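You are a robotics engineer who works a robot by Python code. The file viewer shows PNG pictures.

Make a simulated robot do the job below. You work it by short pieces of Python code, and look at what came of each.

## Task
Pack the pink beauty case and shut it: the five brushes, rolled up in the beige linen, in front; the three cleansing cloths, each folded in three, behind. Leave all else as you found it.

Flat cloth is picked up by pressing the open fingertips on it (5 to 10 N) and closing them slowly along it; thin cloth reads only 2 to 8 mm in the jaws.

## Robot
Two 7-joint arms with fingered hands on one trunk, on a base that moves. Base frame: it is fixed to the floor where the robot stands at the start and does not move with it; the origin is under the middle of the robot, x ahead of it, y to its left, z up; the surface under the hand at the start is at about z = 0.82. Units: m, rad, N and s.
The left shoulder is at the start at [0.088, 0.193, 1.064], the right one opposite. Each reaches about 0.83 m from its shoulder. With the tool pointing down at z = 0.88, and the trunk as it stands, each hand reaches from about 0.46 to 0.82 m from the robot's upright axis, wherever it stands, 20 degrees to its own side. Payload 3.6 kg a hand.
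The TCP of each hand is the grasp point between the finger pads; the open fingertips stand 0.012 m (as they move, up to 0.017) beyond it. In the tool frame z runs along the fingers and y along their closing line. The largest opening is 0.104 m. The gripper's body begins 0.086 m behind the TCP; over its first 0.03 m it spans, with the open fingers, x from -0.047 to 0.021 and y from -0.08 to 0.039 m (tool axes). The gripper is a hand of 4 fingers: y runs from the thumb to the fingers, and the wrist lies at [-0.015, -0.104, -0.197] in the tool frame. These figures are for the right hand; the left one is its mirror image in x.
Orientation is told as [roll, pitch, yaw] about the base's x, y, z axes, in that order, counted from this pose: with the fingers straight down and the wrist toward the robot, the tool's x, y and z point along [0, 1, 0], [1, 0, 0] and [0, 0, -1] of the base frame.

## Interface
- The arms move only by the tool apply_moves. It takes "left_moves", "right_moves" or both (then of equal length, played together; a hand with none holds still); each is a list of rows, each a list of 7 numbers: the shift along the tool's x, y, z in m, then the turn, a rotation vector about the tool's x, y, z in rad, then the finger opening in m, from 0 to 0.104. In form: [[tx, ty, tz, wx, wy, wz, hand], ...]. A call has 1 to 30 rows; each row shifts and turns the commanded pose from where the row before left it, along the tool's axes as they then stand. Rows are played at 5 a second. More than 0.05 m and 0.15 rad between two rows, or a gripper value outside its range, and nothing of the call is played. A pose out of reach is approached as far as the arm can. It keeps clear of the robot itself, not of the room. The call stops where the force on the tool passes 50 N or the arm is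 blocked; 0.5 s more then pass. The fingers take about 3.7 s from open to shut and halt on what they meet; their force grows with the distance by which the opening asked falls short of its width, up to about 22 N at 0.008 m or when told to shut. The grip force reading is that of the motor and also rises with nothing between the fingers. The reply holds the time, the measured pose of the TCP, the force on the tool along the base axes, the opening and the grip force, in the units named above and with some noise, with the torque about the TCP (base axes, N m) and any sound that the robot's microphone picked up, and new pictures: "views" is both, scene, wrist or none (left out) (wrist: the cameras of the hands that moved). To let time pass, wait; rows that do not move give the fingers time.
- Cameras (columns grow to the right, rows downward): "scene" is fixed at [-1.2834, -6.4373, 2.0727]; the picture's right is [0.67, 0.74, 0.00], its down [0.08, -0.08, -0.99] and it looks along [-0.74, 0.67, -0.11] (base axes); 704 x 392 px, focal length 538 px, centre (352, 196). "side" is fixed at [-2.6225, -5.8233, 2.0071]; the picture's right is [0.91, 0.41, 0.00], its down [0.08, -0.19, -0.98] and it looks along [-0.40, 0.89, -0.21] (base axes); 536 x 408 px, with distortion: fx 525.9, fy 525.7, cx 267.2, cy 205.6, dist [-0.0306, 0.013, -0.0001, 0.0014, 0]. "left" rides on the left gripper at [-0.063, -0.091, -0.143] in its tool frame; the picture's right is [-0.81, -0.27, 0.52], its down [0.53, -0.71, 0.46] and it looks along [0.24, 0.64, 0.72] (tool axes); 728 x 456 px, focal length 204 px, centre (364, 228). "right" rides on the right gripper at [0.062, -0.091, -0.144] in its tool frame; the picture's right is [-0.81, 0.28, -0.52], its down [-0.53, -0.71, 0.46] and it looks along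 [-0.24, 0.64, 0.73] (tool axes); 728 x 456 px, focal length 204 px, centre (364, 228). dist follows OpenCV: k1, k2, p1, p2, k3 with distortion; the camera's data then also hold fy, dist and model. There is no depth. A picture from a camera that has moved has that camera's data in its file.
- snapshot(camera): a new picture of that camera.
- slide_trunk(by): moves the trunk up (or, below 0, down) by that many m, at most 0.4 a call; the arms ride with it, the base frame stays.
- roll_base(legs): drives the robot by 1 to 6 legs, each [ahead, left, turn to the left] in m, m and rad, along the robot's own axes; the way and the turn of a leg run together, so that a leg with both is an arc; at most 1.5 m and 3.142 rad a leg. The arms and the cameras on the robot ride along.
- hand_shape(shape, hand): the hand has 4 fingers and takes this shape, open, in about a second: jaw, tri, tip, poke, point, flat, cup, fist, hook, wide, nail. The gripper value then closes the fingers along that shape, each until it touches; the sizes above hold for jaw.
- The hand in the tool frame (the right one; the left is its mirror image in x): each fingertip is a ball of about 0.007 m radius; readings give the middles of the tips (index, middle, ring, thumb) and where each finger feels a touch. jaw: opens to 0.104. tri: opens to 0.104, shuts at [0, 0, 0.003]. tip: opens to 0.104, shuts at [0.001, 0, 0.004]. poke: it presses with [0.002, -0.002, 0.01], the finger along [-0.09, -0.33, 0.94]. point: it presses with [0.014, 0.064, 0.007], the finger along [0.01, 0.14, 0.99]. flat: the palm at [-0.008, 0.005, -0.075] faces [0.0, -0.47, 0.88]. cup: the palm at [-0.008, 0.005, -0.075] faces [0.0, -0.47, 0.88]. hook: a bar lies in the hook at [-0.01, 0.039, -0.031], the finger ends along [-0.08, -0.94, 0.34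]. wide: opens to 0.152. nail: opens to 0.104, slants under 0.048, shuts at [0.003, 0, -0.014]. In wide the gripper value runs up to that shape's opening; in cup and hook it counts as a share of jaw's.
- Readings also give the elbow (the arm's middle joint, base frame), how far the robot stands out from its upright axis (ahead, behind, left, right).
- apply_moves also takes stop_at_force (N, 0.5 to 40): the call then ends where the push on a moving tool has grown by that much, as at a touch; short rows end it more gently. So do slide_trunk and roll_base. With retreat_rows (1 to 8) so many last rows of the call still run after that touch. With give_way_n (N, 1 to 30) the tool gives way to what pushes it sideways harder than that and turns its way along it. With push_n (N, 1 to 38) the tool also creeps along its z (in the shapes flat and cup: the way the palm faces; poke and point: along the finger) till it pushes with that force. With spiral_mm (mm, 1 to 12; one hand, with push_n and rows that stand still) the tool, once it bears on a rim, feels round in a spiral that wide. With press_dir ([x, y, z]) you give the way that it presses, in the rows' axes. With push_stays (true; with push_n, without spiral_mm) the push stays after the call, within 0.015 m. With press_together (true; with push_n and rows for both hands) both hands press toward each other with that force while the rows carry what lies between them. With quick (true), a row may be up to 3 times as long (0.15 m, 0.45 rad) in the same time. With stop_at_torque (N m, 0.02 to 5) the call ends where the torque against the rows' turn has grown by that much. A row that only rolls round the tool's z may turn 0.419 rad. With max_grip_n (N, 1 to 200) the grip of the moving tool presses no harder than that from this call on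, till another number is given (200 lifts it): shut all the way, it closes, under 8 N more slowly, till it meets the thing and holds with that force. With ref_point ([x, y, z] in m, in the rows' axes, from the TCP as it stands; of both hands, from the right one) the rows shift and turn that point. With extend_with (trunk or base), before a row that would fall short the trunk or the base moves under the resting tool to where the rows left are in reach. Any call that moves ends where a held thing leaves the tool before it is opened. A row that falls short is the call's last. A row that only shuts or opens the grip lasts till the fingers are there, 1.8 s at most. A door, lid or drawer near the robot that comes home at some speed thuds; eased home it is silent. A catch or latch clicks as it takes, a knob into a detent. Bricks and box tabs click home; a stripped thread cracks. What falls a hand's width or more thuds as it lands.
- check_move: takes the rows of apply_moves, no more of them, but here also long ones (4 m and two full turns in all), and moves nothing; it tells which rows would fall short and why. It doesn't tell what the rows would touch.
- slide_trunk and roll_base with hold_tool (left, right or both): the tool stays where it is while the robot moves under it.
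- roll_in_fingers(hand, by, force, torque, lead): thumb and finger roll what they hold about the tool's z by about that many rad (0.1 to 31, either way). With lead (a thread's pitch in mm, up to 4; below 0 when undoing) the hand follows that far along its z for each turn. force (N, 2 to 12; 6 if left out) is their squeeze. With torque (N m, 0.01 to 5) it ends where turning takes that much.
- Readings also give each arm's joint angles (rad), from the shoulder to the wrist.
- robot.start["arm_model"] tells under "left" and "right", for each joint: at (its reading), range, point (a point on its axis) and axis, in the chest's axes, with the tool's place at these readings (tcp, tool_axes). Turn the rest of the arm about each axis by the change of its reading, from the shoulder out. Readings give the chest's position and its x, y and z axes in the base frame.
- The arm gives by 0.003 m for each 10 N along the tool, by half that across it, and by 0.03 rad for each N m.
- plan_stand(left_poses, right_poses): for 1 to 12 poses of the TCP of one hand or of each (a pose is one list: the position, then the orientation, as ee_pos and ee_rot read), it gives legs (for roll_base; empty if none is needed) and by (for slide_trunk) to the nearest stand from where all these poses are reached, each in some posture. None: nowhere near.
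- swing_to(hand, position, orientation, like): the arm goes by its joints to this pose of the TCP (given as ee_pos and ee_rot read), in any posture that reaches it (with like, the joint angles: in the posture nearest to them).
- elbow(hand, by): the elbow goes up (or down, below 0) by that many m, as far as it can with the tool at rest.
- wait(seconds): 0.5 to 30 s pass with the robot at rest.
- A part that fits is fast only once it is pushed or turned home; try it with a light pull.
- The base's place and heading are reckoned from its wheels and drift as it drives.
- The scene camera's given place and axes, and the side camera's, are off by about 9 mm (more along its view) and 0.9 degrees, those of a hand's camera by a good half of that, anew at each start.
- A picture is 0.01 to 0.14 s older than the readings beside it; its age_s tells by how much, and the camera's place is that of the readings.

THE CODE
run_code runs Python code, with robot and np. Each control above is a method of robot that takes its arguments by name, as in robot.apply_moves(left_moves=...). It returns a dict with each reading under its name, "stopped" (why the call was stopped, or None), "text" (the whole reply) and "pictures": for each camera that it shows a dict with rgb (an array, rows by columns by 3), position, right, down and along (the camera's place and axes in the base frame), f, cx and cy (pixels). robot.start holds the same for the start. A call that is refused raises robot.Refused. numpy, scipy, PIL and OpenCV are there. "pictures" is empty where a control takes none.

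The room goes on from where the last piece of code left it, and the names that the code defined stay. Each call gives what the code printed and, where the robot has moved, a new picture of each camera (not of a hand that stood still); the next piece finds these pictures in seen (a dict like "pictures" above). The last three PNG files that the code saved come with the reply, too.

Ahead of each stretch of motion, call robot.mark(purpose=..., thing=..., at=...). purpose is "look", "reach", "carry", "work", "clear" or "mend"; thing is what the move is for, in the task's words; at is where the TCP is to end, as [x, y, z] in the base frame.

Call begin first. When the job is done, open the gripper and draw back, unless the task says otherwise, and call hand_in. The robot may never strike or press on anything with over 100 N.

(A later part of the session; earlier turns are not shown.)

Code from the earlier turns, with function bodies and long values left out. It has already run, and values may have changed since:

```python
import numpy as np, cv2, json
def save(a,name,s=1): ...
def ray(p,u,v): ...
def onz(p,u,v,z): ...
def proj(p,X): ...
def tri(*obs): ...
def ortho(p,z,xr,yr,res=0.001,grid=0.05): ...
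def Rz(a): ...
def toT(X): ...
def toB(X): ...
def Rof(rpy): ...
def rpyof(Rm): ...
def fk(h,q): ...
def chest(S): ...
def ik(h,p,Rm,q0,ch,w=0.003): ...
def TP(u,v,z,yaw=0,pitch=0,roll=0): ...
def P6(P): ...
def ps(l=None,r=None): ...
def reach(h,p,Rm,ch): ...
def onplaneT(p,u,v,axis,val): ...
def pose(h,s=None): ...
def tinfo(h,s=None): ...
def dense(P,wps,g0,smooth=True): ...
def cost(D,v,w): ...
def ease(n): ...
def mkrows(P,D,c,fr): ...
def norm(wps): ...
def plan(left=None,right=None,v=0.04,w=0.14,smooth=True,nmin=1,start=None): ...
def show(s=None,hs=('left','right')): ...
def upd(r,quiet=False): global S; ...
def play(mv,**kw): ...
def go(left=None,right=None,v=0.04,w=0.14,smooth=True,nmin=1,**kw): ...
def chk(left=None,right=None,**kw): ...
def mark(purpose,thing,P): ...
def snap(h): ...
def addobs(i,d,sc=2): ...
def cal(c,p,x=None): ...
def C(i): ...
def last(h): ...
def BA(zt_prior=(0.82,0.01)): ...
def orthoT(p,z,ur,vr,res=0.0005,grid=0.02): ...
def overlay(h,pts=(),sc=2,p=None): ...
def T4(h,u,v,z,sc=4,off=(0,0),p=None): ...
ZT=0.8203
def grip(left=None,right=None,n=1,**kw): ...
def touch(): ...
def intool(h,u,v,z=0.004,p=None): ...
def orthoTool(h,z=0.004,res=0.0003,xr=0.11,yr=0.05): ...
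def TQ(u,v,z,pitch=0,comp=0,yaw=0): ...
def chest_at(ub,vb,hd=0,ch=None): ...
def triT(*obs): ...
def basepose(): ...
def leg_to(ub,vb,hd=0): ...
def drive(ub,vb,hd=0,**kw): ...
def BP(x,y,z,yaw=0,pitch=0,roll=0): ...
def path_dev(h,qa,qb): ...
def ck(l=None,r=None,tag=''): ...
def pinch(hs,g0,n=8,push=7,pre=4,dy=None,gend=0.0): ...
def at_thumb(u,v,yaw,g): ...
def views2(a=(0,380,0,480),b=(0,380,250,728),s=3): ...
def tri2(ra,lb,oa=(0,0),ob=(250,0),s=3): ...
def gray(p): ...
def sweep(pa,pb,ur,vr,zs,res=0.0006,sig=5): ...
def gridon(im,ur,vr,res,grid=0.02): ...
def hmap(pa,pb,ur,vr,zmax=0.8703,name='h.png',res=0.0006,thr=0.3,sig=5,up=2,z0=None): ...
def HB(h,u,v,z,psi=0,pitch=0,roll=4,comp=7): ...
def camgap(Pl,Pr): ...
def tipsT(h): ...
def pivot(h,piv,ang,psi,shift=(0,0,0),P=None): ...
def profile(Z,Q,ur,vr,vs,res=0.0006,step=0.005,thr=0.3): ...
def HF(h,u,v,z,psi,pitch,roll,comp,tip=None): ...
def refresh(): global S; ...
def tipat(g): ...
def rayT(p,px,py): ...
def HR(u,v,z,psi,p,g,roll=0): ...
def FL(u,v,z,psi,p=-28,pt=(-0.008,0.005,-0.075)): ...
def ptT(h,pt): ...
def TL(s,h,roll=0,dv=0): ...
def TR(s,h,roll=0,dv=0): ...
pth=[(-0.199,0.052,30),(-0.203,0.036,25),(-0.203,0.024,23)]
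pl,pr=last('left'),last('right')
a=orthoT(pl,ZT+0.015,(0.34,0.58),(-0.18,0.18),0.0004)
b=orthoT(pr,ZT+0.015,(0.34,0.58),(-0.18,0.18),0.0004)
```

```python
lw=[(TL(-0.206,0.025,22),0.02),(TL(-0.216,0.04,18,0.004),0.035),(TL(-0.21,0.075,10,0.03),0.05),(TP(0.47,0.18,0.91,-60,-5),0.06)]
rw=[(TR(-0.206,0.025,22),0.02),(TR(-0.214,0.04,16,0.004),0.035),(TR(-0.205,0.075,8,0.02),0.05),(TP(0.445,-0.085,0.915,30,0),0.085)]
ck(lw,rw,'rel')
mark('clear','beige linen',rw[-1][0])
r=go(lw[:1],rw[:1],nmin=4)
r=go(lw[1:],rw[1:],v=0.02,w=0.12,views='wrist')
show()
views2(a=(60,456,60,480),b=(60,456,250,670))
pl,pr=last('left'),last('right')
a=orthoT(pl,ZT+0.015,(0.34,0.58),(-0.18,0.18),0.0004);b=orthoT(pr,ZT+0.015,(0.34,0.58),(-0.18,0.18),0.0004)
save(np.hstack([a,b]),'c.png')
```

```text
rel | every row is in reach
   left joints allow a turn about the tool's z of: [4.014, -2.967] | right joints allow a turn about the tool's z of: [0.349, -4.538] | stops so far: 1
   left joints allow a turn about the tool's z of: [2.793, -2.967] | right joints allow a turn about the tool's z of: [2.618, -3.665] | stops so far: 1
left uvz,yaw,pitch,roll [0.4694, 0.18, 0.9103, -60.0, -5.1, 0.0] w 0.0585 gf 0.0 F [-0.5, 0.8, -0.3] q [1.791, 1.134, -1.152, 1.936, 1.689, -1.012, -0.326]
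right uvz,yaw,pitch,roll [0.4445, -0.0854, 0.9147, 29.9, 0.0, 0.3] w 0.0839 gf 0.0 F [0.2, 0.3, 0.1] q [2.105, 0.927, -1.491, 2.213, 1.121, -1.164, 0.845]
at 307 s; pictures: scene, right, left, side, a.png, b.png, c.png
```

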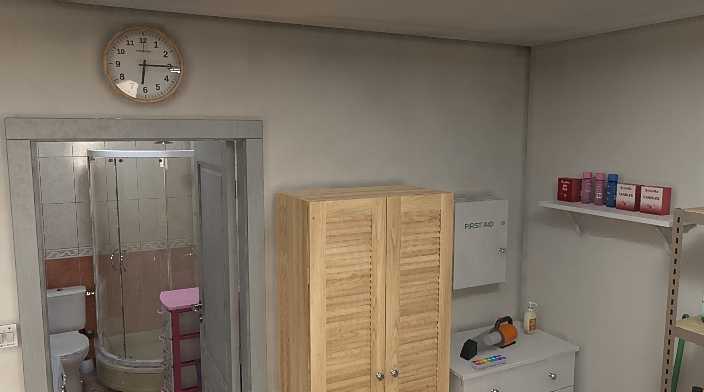

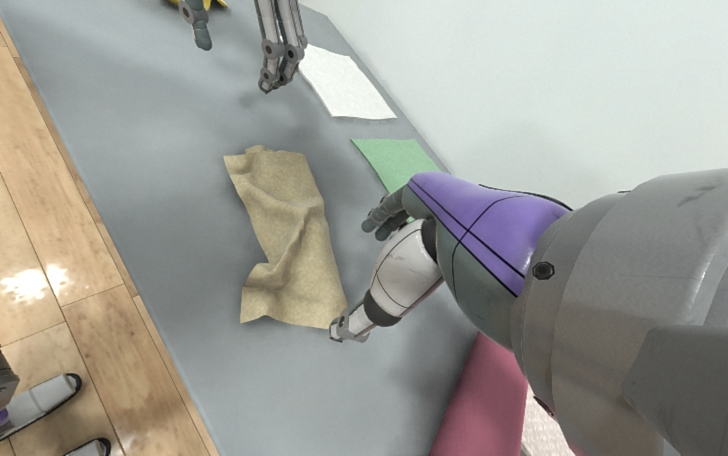

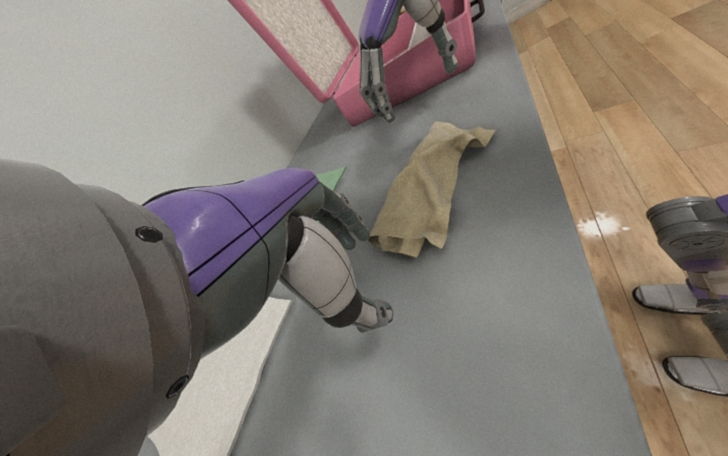

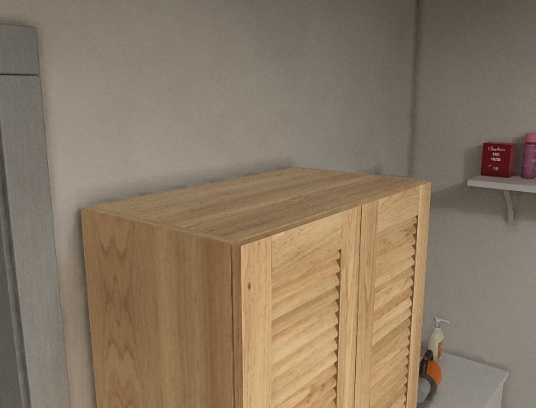

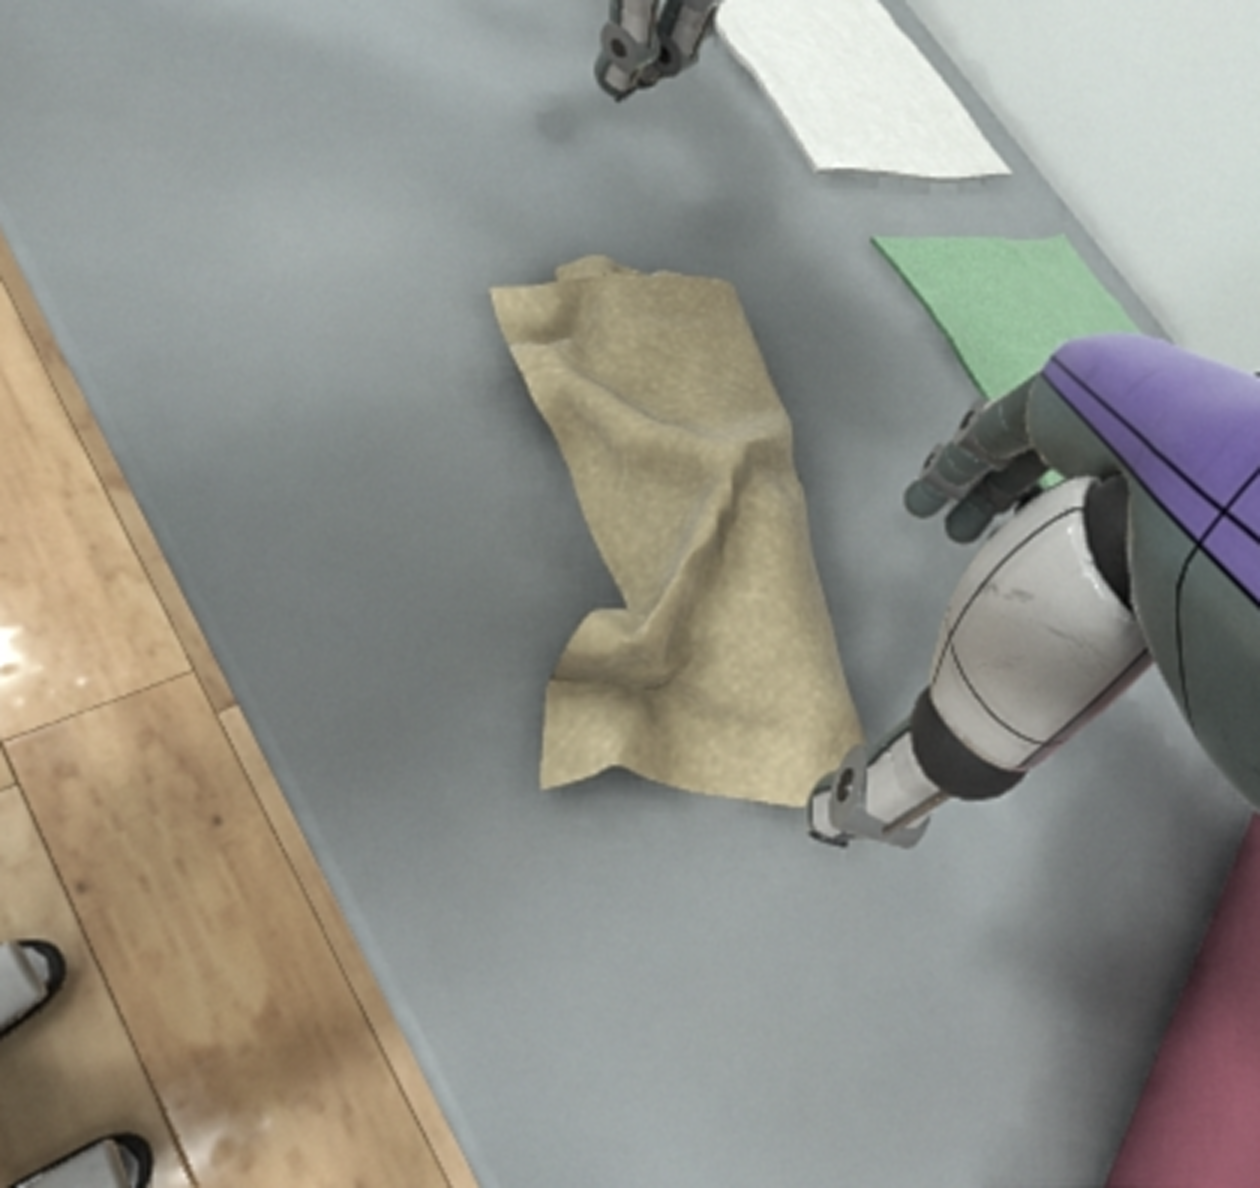

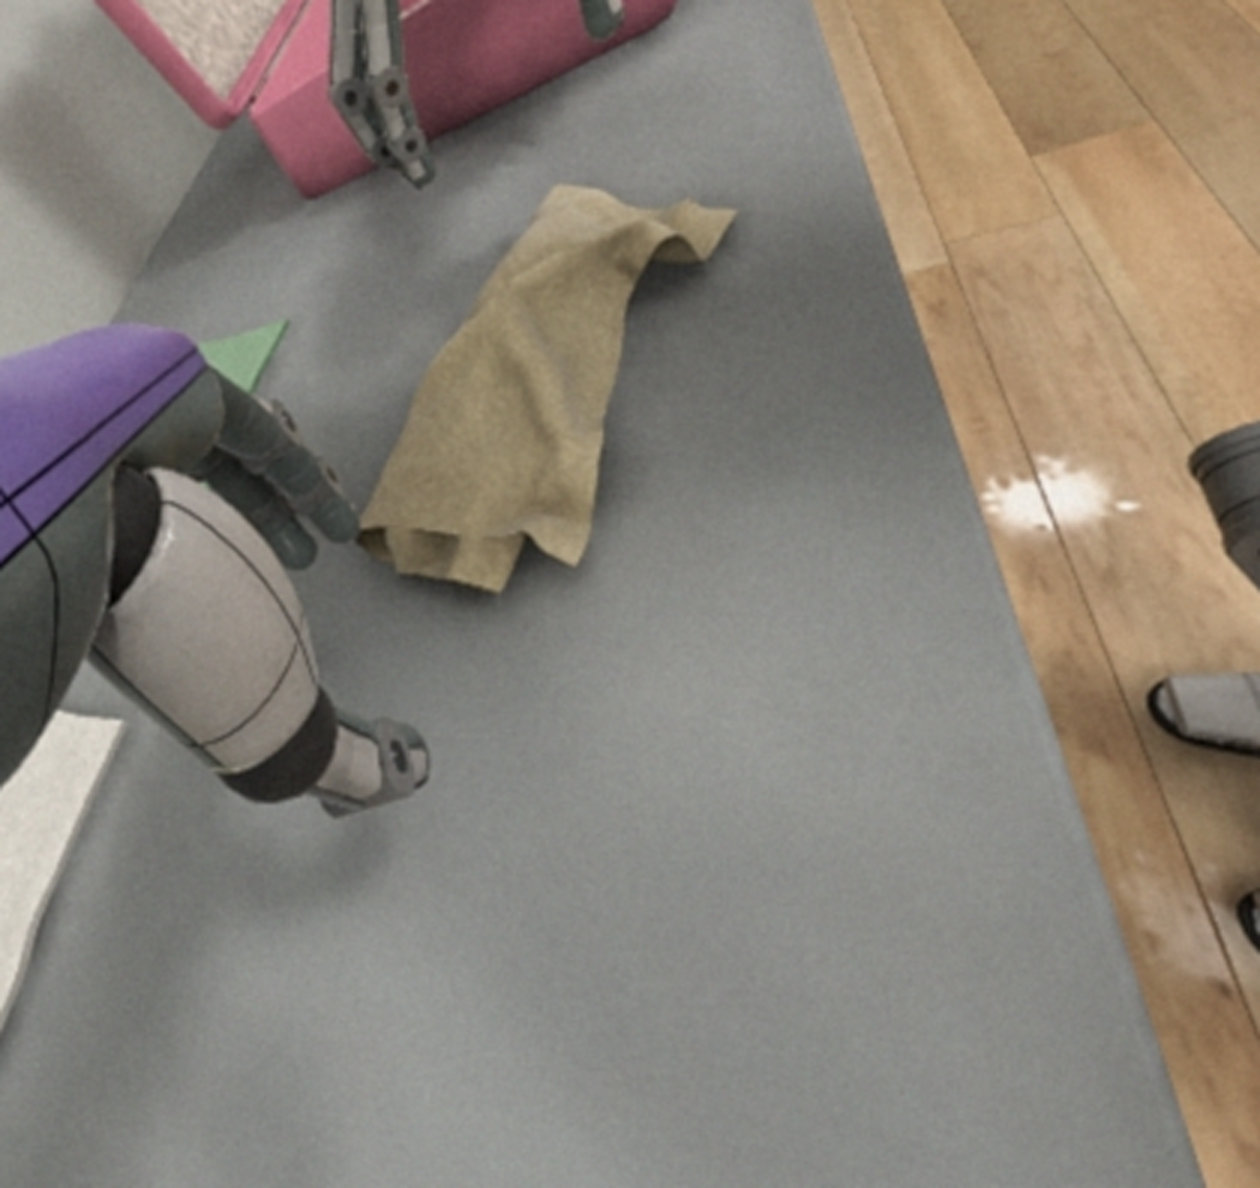

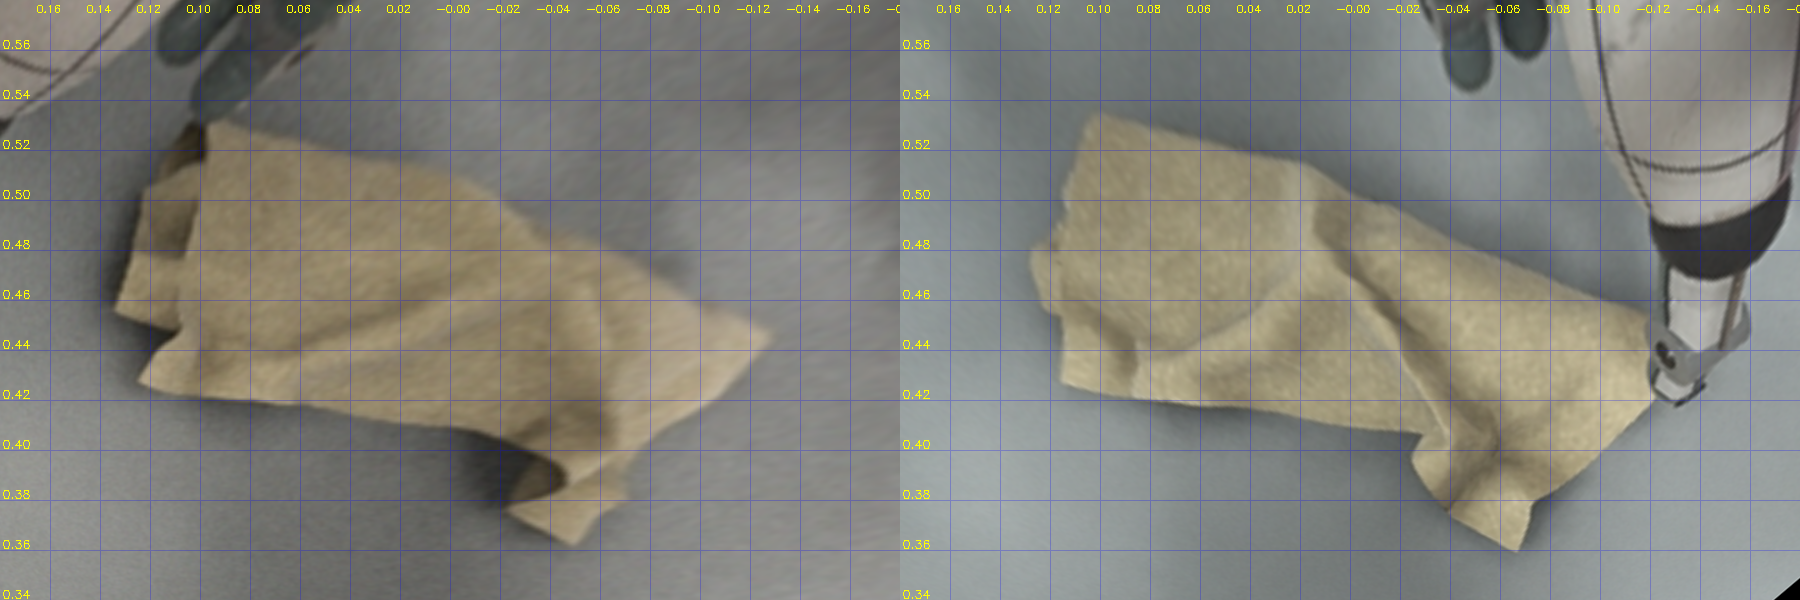

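```python
PSI=-15
def HTb(u,v,z,psi,p,g):
    "right-hand pose with the thumb tip's centre at (u,v,z)"
    return (HF('right',u,v,z,psi,p,0,0,tip=[0,-g/2-0.008,0.003]),g)
ax=np.array([np.cos(np.radians(PSI)),np.sin(np.radians(PSI))])
c0=np.array([0.462,0.022])
w=[(TP(0.455,-0.02,0.90,5,0),0.10),(TP(c0[0],c0[1],0.868,PSI,0),0.104),(TP(c0[0],c0[1],0.8335,PSI,0),0.104)]
th=c0-0.043*ax
w2=[HTb(th[0],th[1],0.8305,PSI,0,0.062)]
w3=[HTb(th[0],th[1],0.8305,PSI,-20,0.055),HTb(th[0],th[1],0.8305,PSI,-38,0.04)]
ck(None,w+w2+w3,'gather')
mark('reach','rolled linen',w[-1][0])
r=go(None,w[:2],v=0.025,w=0.13,max_grip_n=8)
r=go(None,w[2:],v=0.008,stop_at_force=3)
show();print(tipsT('right'))
snap('left');snap('right');views2(a=(60,456,100,520),b=(40,330,330,600),s=4)
```

```text
gather | every row is in reach
   right joints allow a turn about the tool's z of: [1.396, -4.189] | stops so far: 1
   right joints allow a turn about the tool's z of: [1.222, -4.189] | stops so far: 1
left uvz,yaw,pitch,roll [0.4693, 0.1801, 0.91, -60.0, -5.1, 0.0] w 0.0585 gf 0.0 F [-0.9, 0.5, -0.1] q [1.784, 1.133, -1.155, 1.934, 1.686, -1.005, -0.33]
right uvz,yaw,pitch,roll [0.4628, 0.0212, 0.8336, -14.9, -0.1, 0.2] w 0.0979 gf 0.1 F [0.5, 0.1, 0.2] q [1.946, 0.314, -1.611, 1.929, 0.744, -1.726, 1.834]
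[[ 0.5167  0.0132  0.8299]
 [ 0.5171 -0.0044  0.8299]
 [ 0.5136 -0.0208  0.8336]
 [ 0.4054  0.0362  0.8311]]
at 311 s; pictures: scene, right, side, a.png, b.png
```

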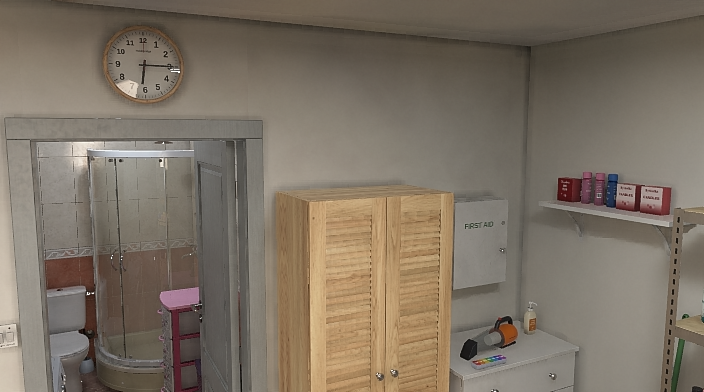

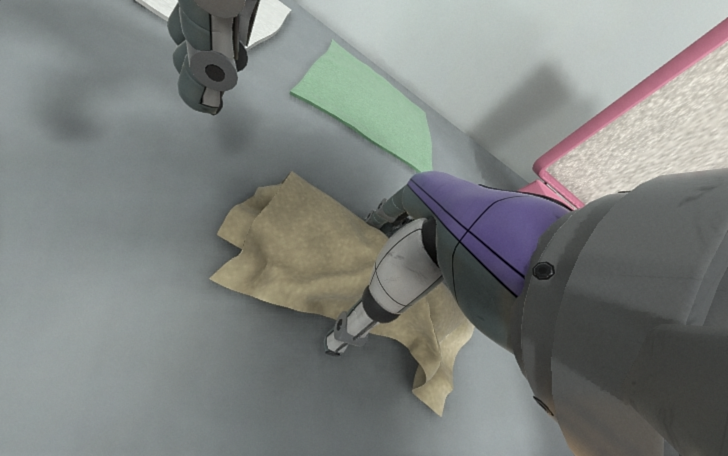

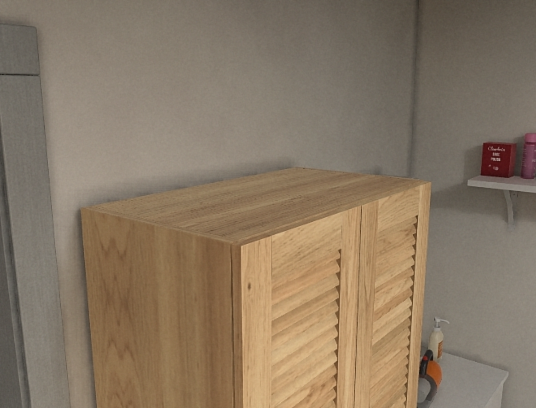

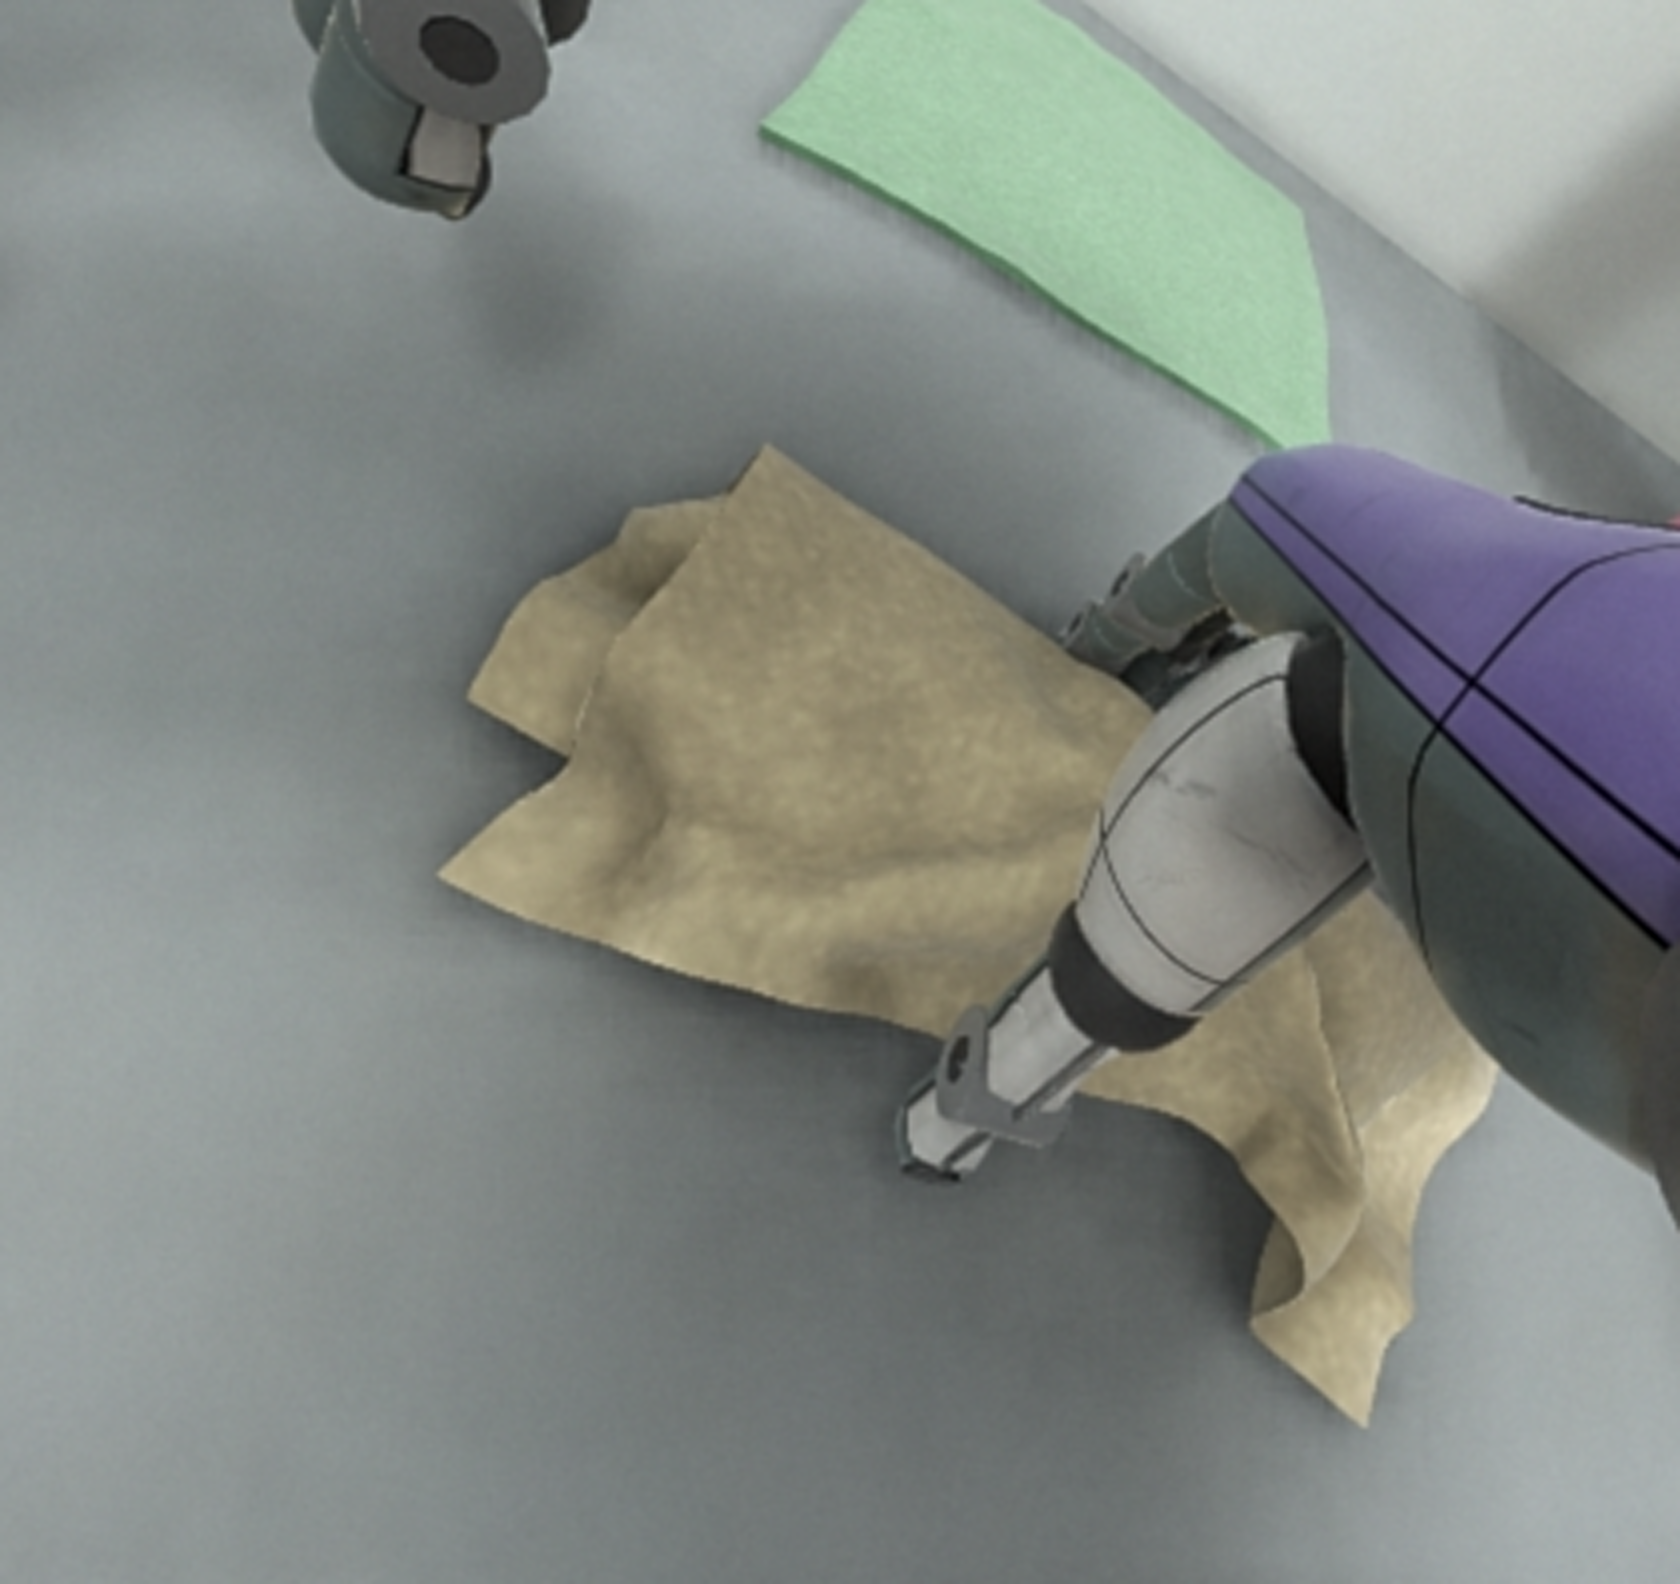

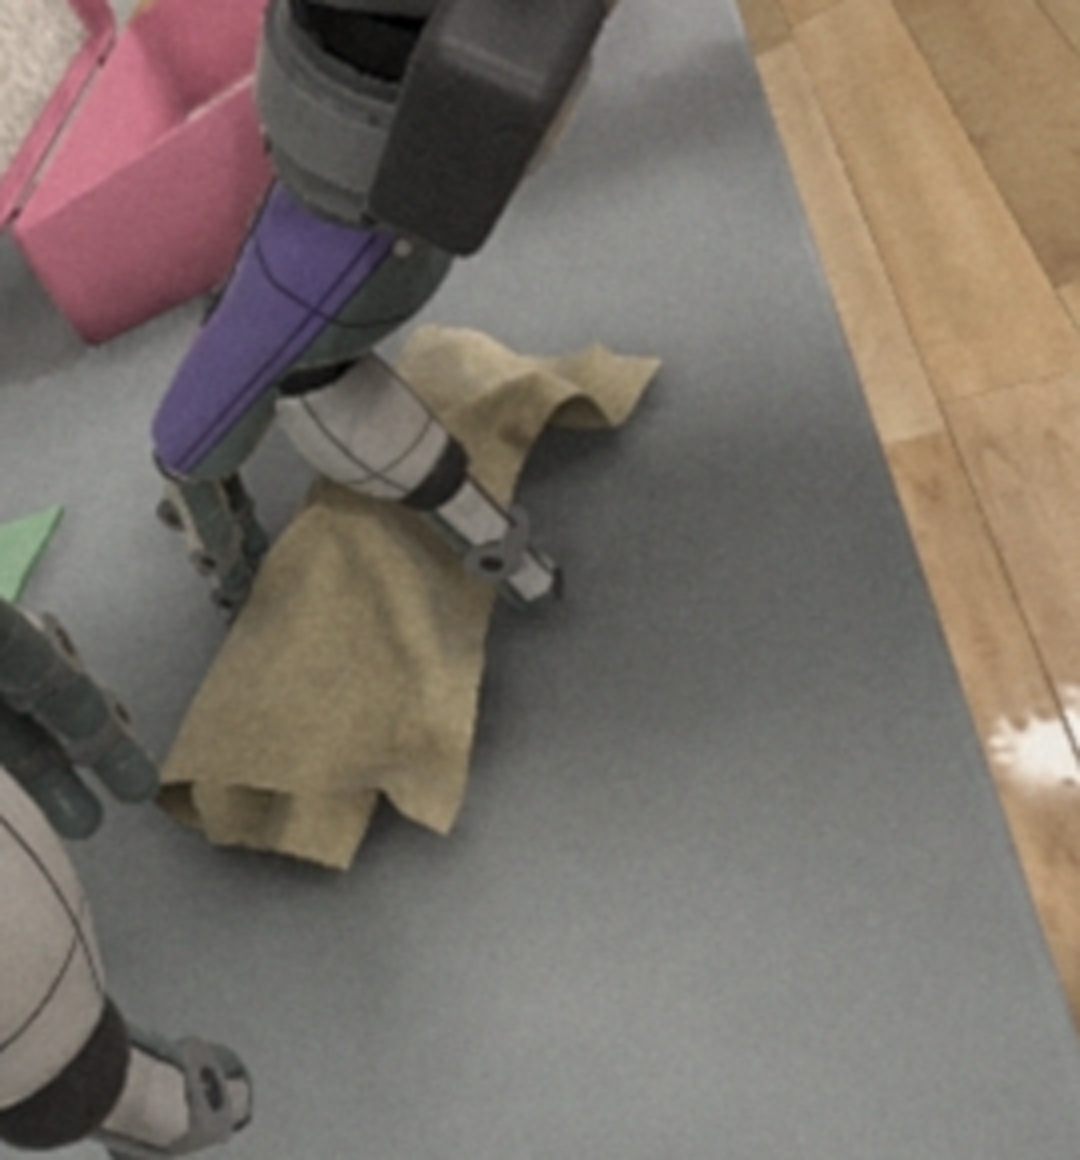

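```python
import inspect
snap('right'); snap('left')
views2()
show()
print(PSI, ax, c0, th)
for w in w2: print(w)
for w in w3: print(w)
```

```text
left uvz,yaw,pitch,roll [0.4693, 0.1801, 0.91, -60.0, -5.1, 0.0] w 0.0585 gf 0.0 F [-0.9, 0.5, -0.1] q [1.784, 1.133, -1.155, 1.934, 1.686, -1.005, -0.33]
right uvz,yaw,pitch,roll [0.4628, 0.0212, 0.8336, -14.9, -0.1, 0.2] w 0.0979 gf 0.1 F [0.5, 0.1, 0.2] q [1.946, 0.314, -1.611, 1.929, 0.744, -1.726, 1.834]
-15 [ 0.96592583 -0.25881905] [0.462 0.022] [0.42046519 0.03312922]
((array([ 0.44831885, -0.09710664,  0.8335    ]), array([[ 0.50151074,  0.86515142,  0.        ],
       [ 0.86515142, -0.50151074,  0.        ],
       [ 0.        ,  0.        , -1.        ]])), 0.062)
((array([ 0.44255091, -0.09376308,  0.84546079]), array([[ 0.50151074,  0.81297641,  0.29589921],
       [ 0.86515142, -0.47126594, -0.17152677],
       [ 0.        ,  0.34202014, -0.93969262]])), 0.055)
((array([ 0.43206898, -0.08768692,  0.85010255]), array([[ 0.50151074,  0.68174862,  0.5326404 ],
       [ 0.86515142, -0.39519585, -0.30876084],
       [ 0.        ,  0.61566148, -0.78801075]])), 0.04)
at 313 s; pictures: a.png, b.png
```

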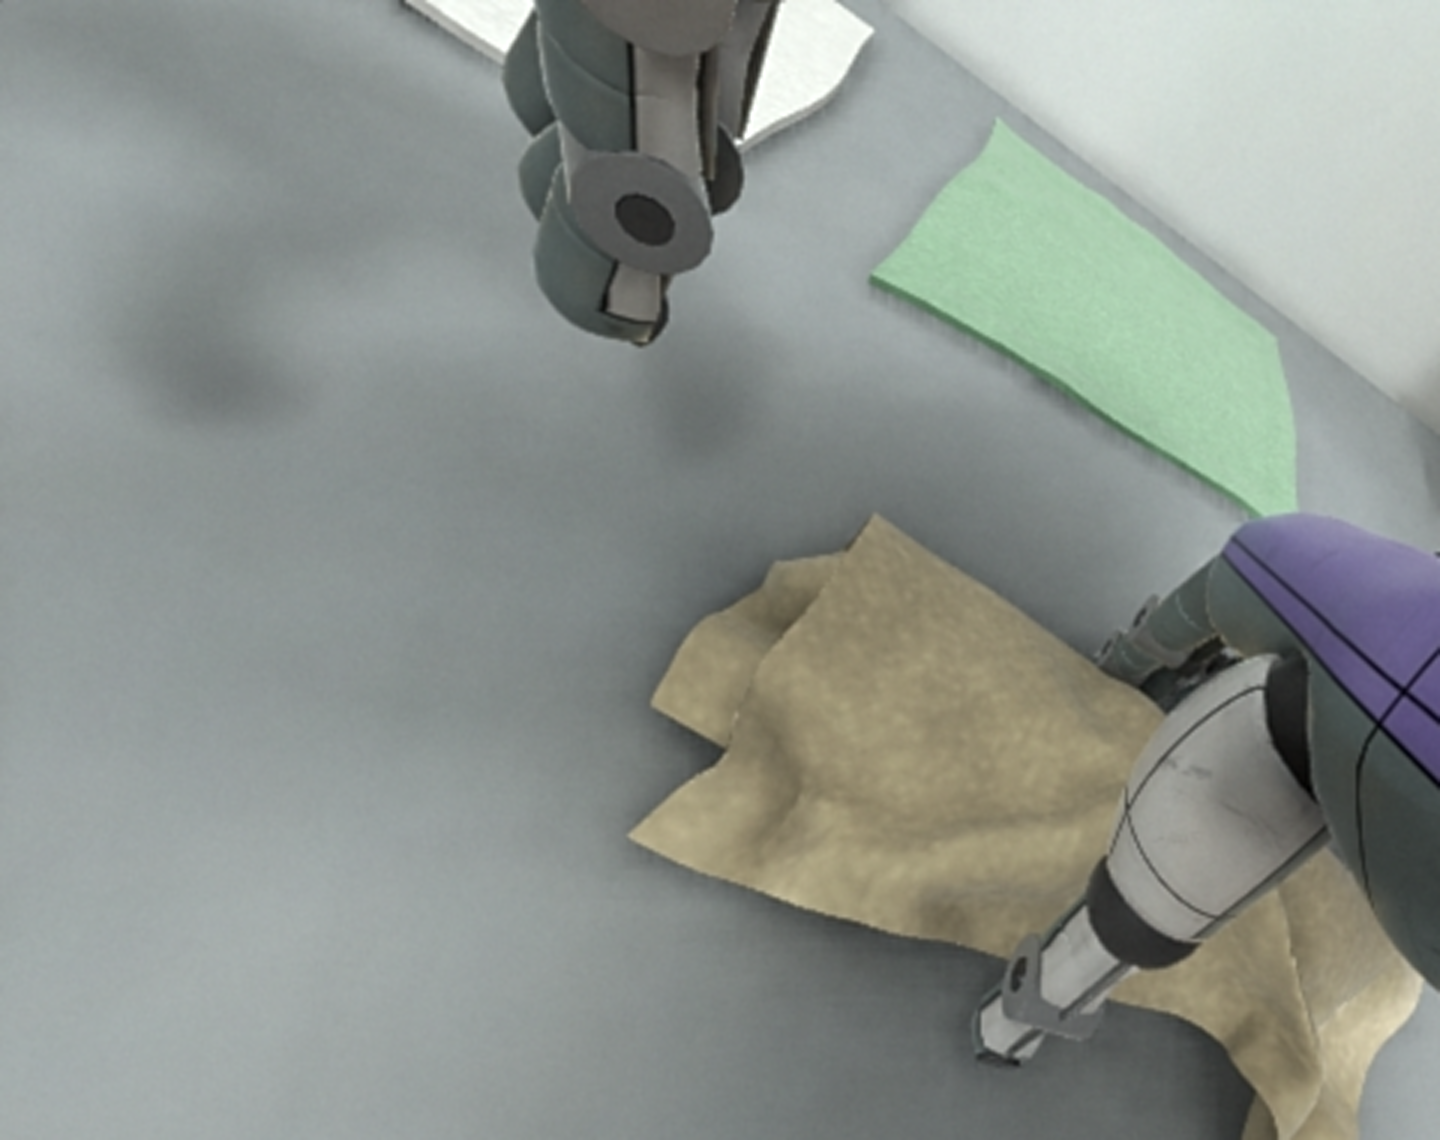

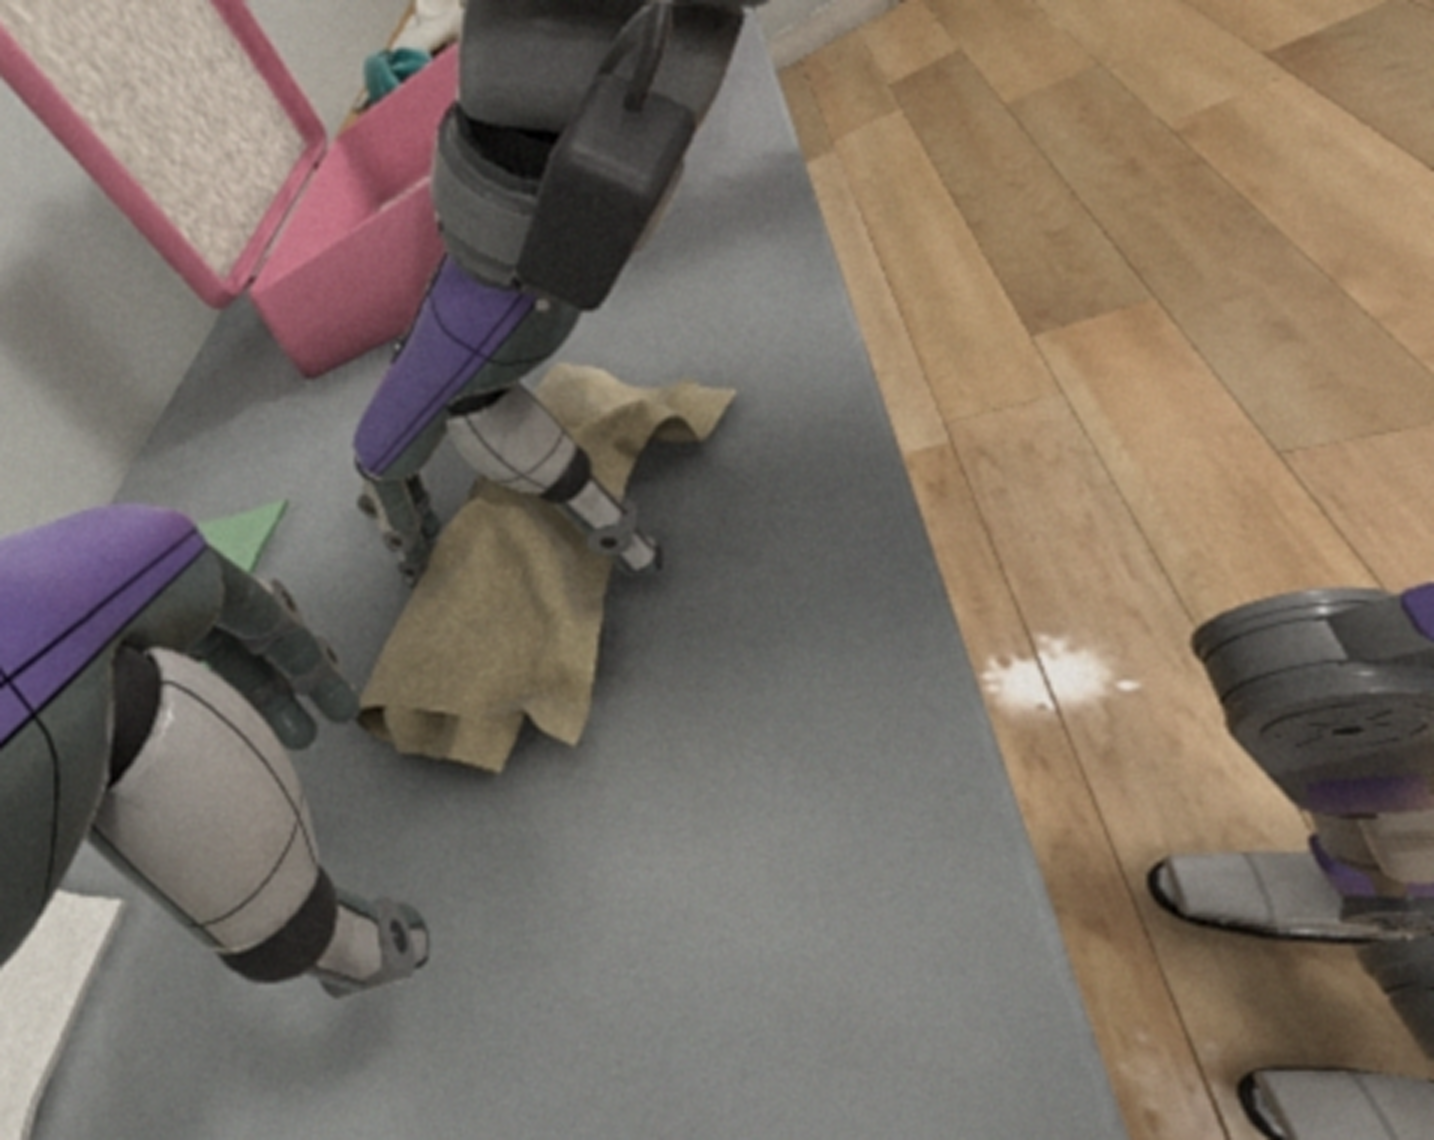

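```python
mark('work','brushes rolled in the linen',w2[-1][0])
r=go(right=w2,nmin=8,views='wrist')
print(r['stopped']);show();touch();print(tipsT('right'))
snap('left');views2()
```

```text
right joints allow a turn about the tool's z of: [1.222, -4.363] | stops so far: 1
None
left uvz,yaw,pitch,roll [0.4692, 0.18, 0.9101, -60.0, -5.1, 0.0] w 0.0585 gf 0.0 F [-1.0, 0.5, -0.2] q [1.782, 1.133, -1.155, 1.934, 1.686, -1.004, -0.33]
right uvz,yaw,pitch,roll [0.4586, 0.0236, 0.834, -14.8, -0.2, 0.2] w 0.0538 gf 1.6 F [0.7, -0.0, 1.0] q [1.96, 0.307, -1.627, 1.937, 0.754, -1.728, 1.857]
left touch None tips [[-0.0056, 0.037, 0.0038], [0.0103, 0.0374, 0.004], [0.0282, 0.037, 0.0018], [0.0, -0.0385, 0.0027]]
right touch None tips [[0.0064, 0.0341, 0.0039], [-0.0105, 0.034, 0.0035], [-0.028, 0.0323, 0.0009], [0.0006, -0.0353, 0.0029]]
[[ 0.4932  0.0211  0.8302]
 [ 0.4888  0.0047  0.8306]
 [ 0.4827 -0.0117  0.8331]
 [ 0.4246  0.0332  0.831 ]]
at 317 s; pictures: scene, right, side, a.png, b.png
```

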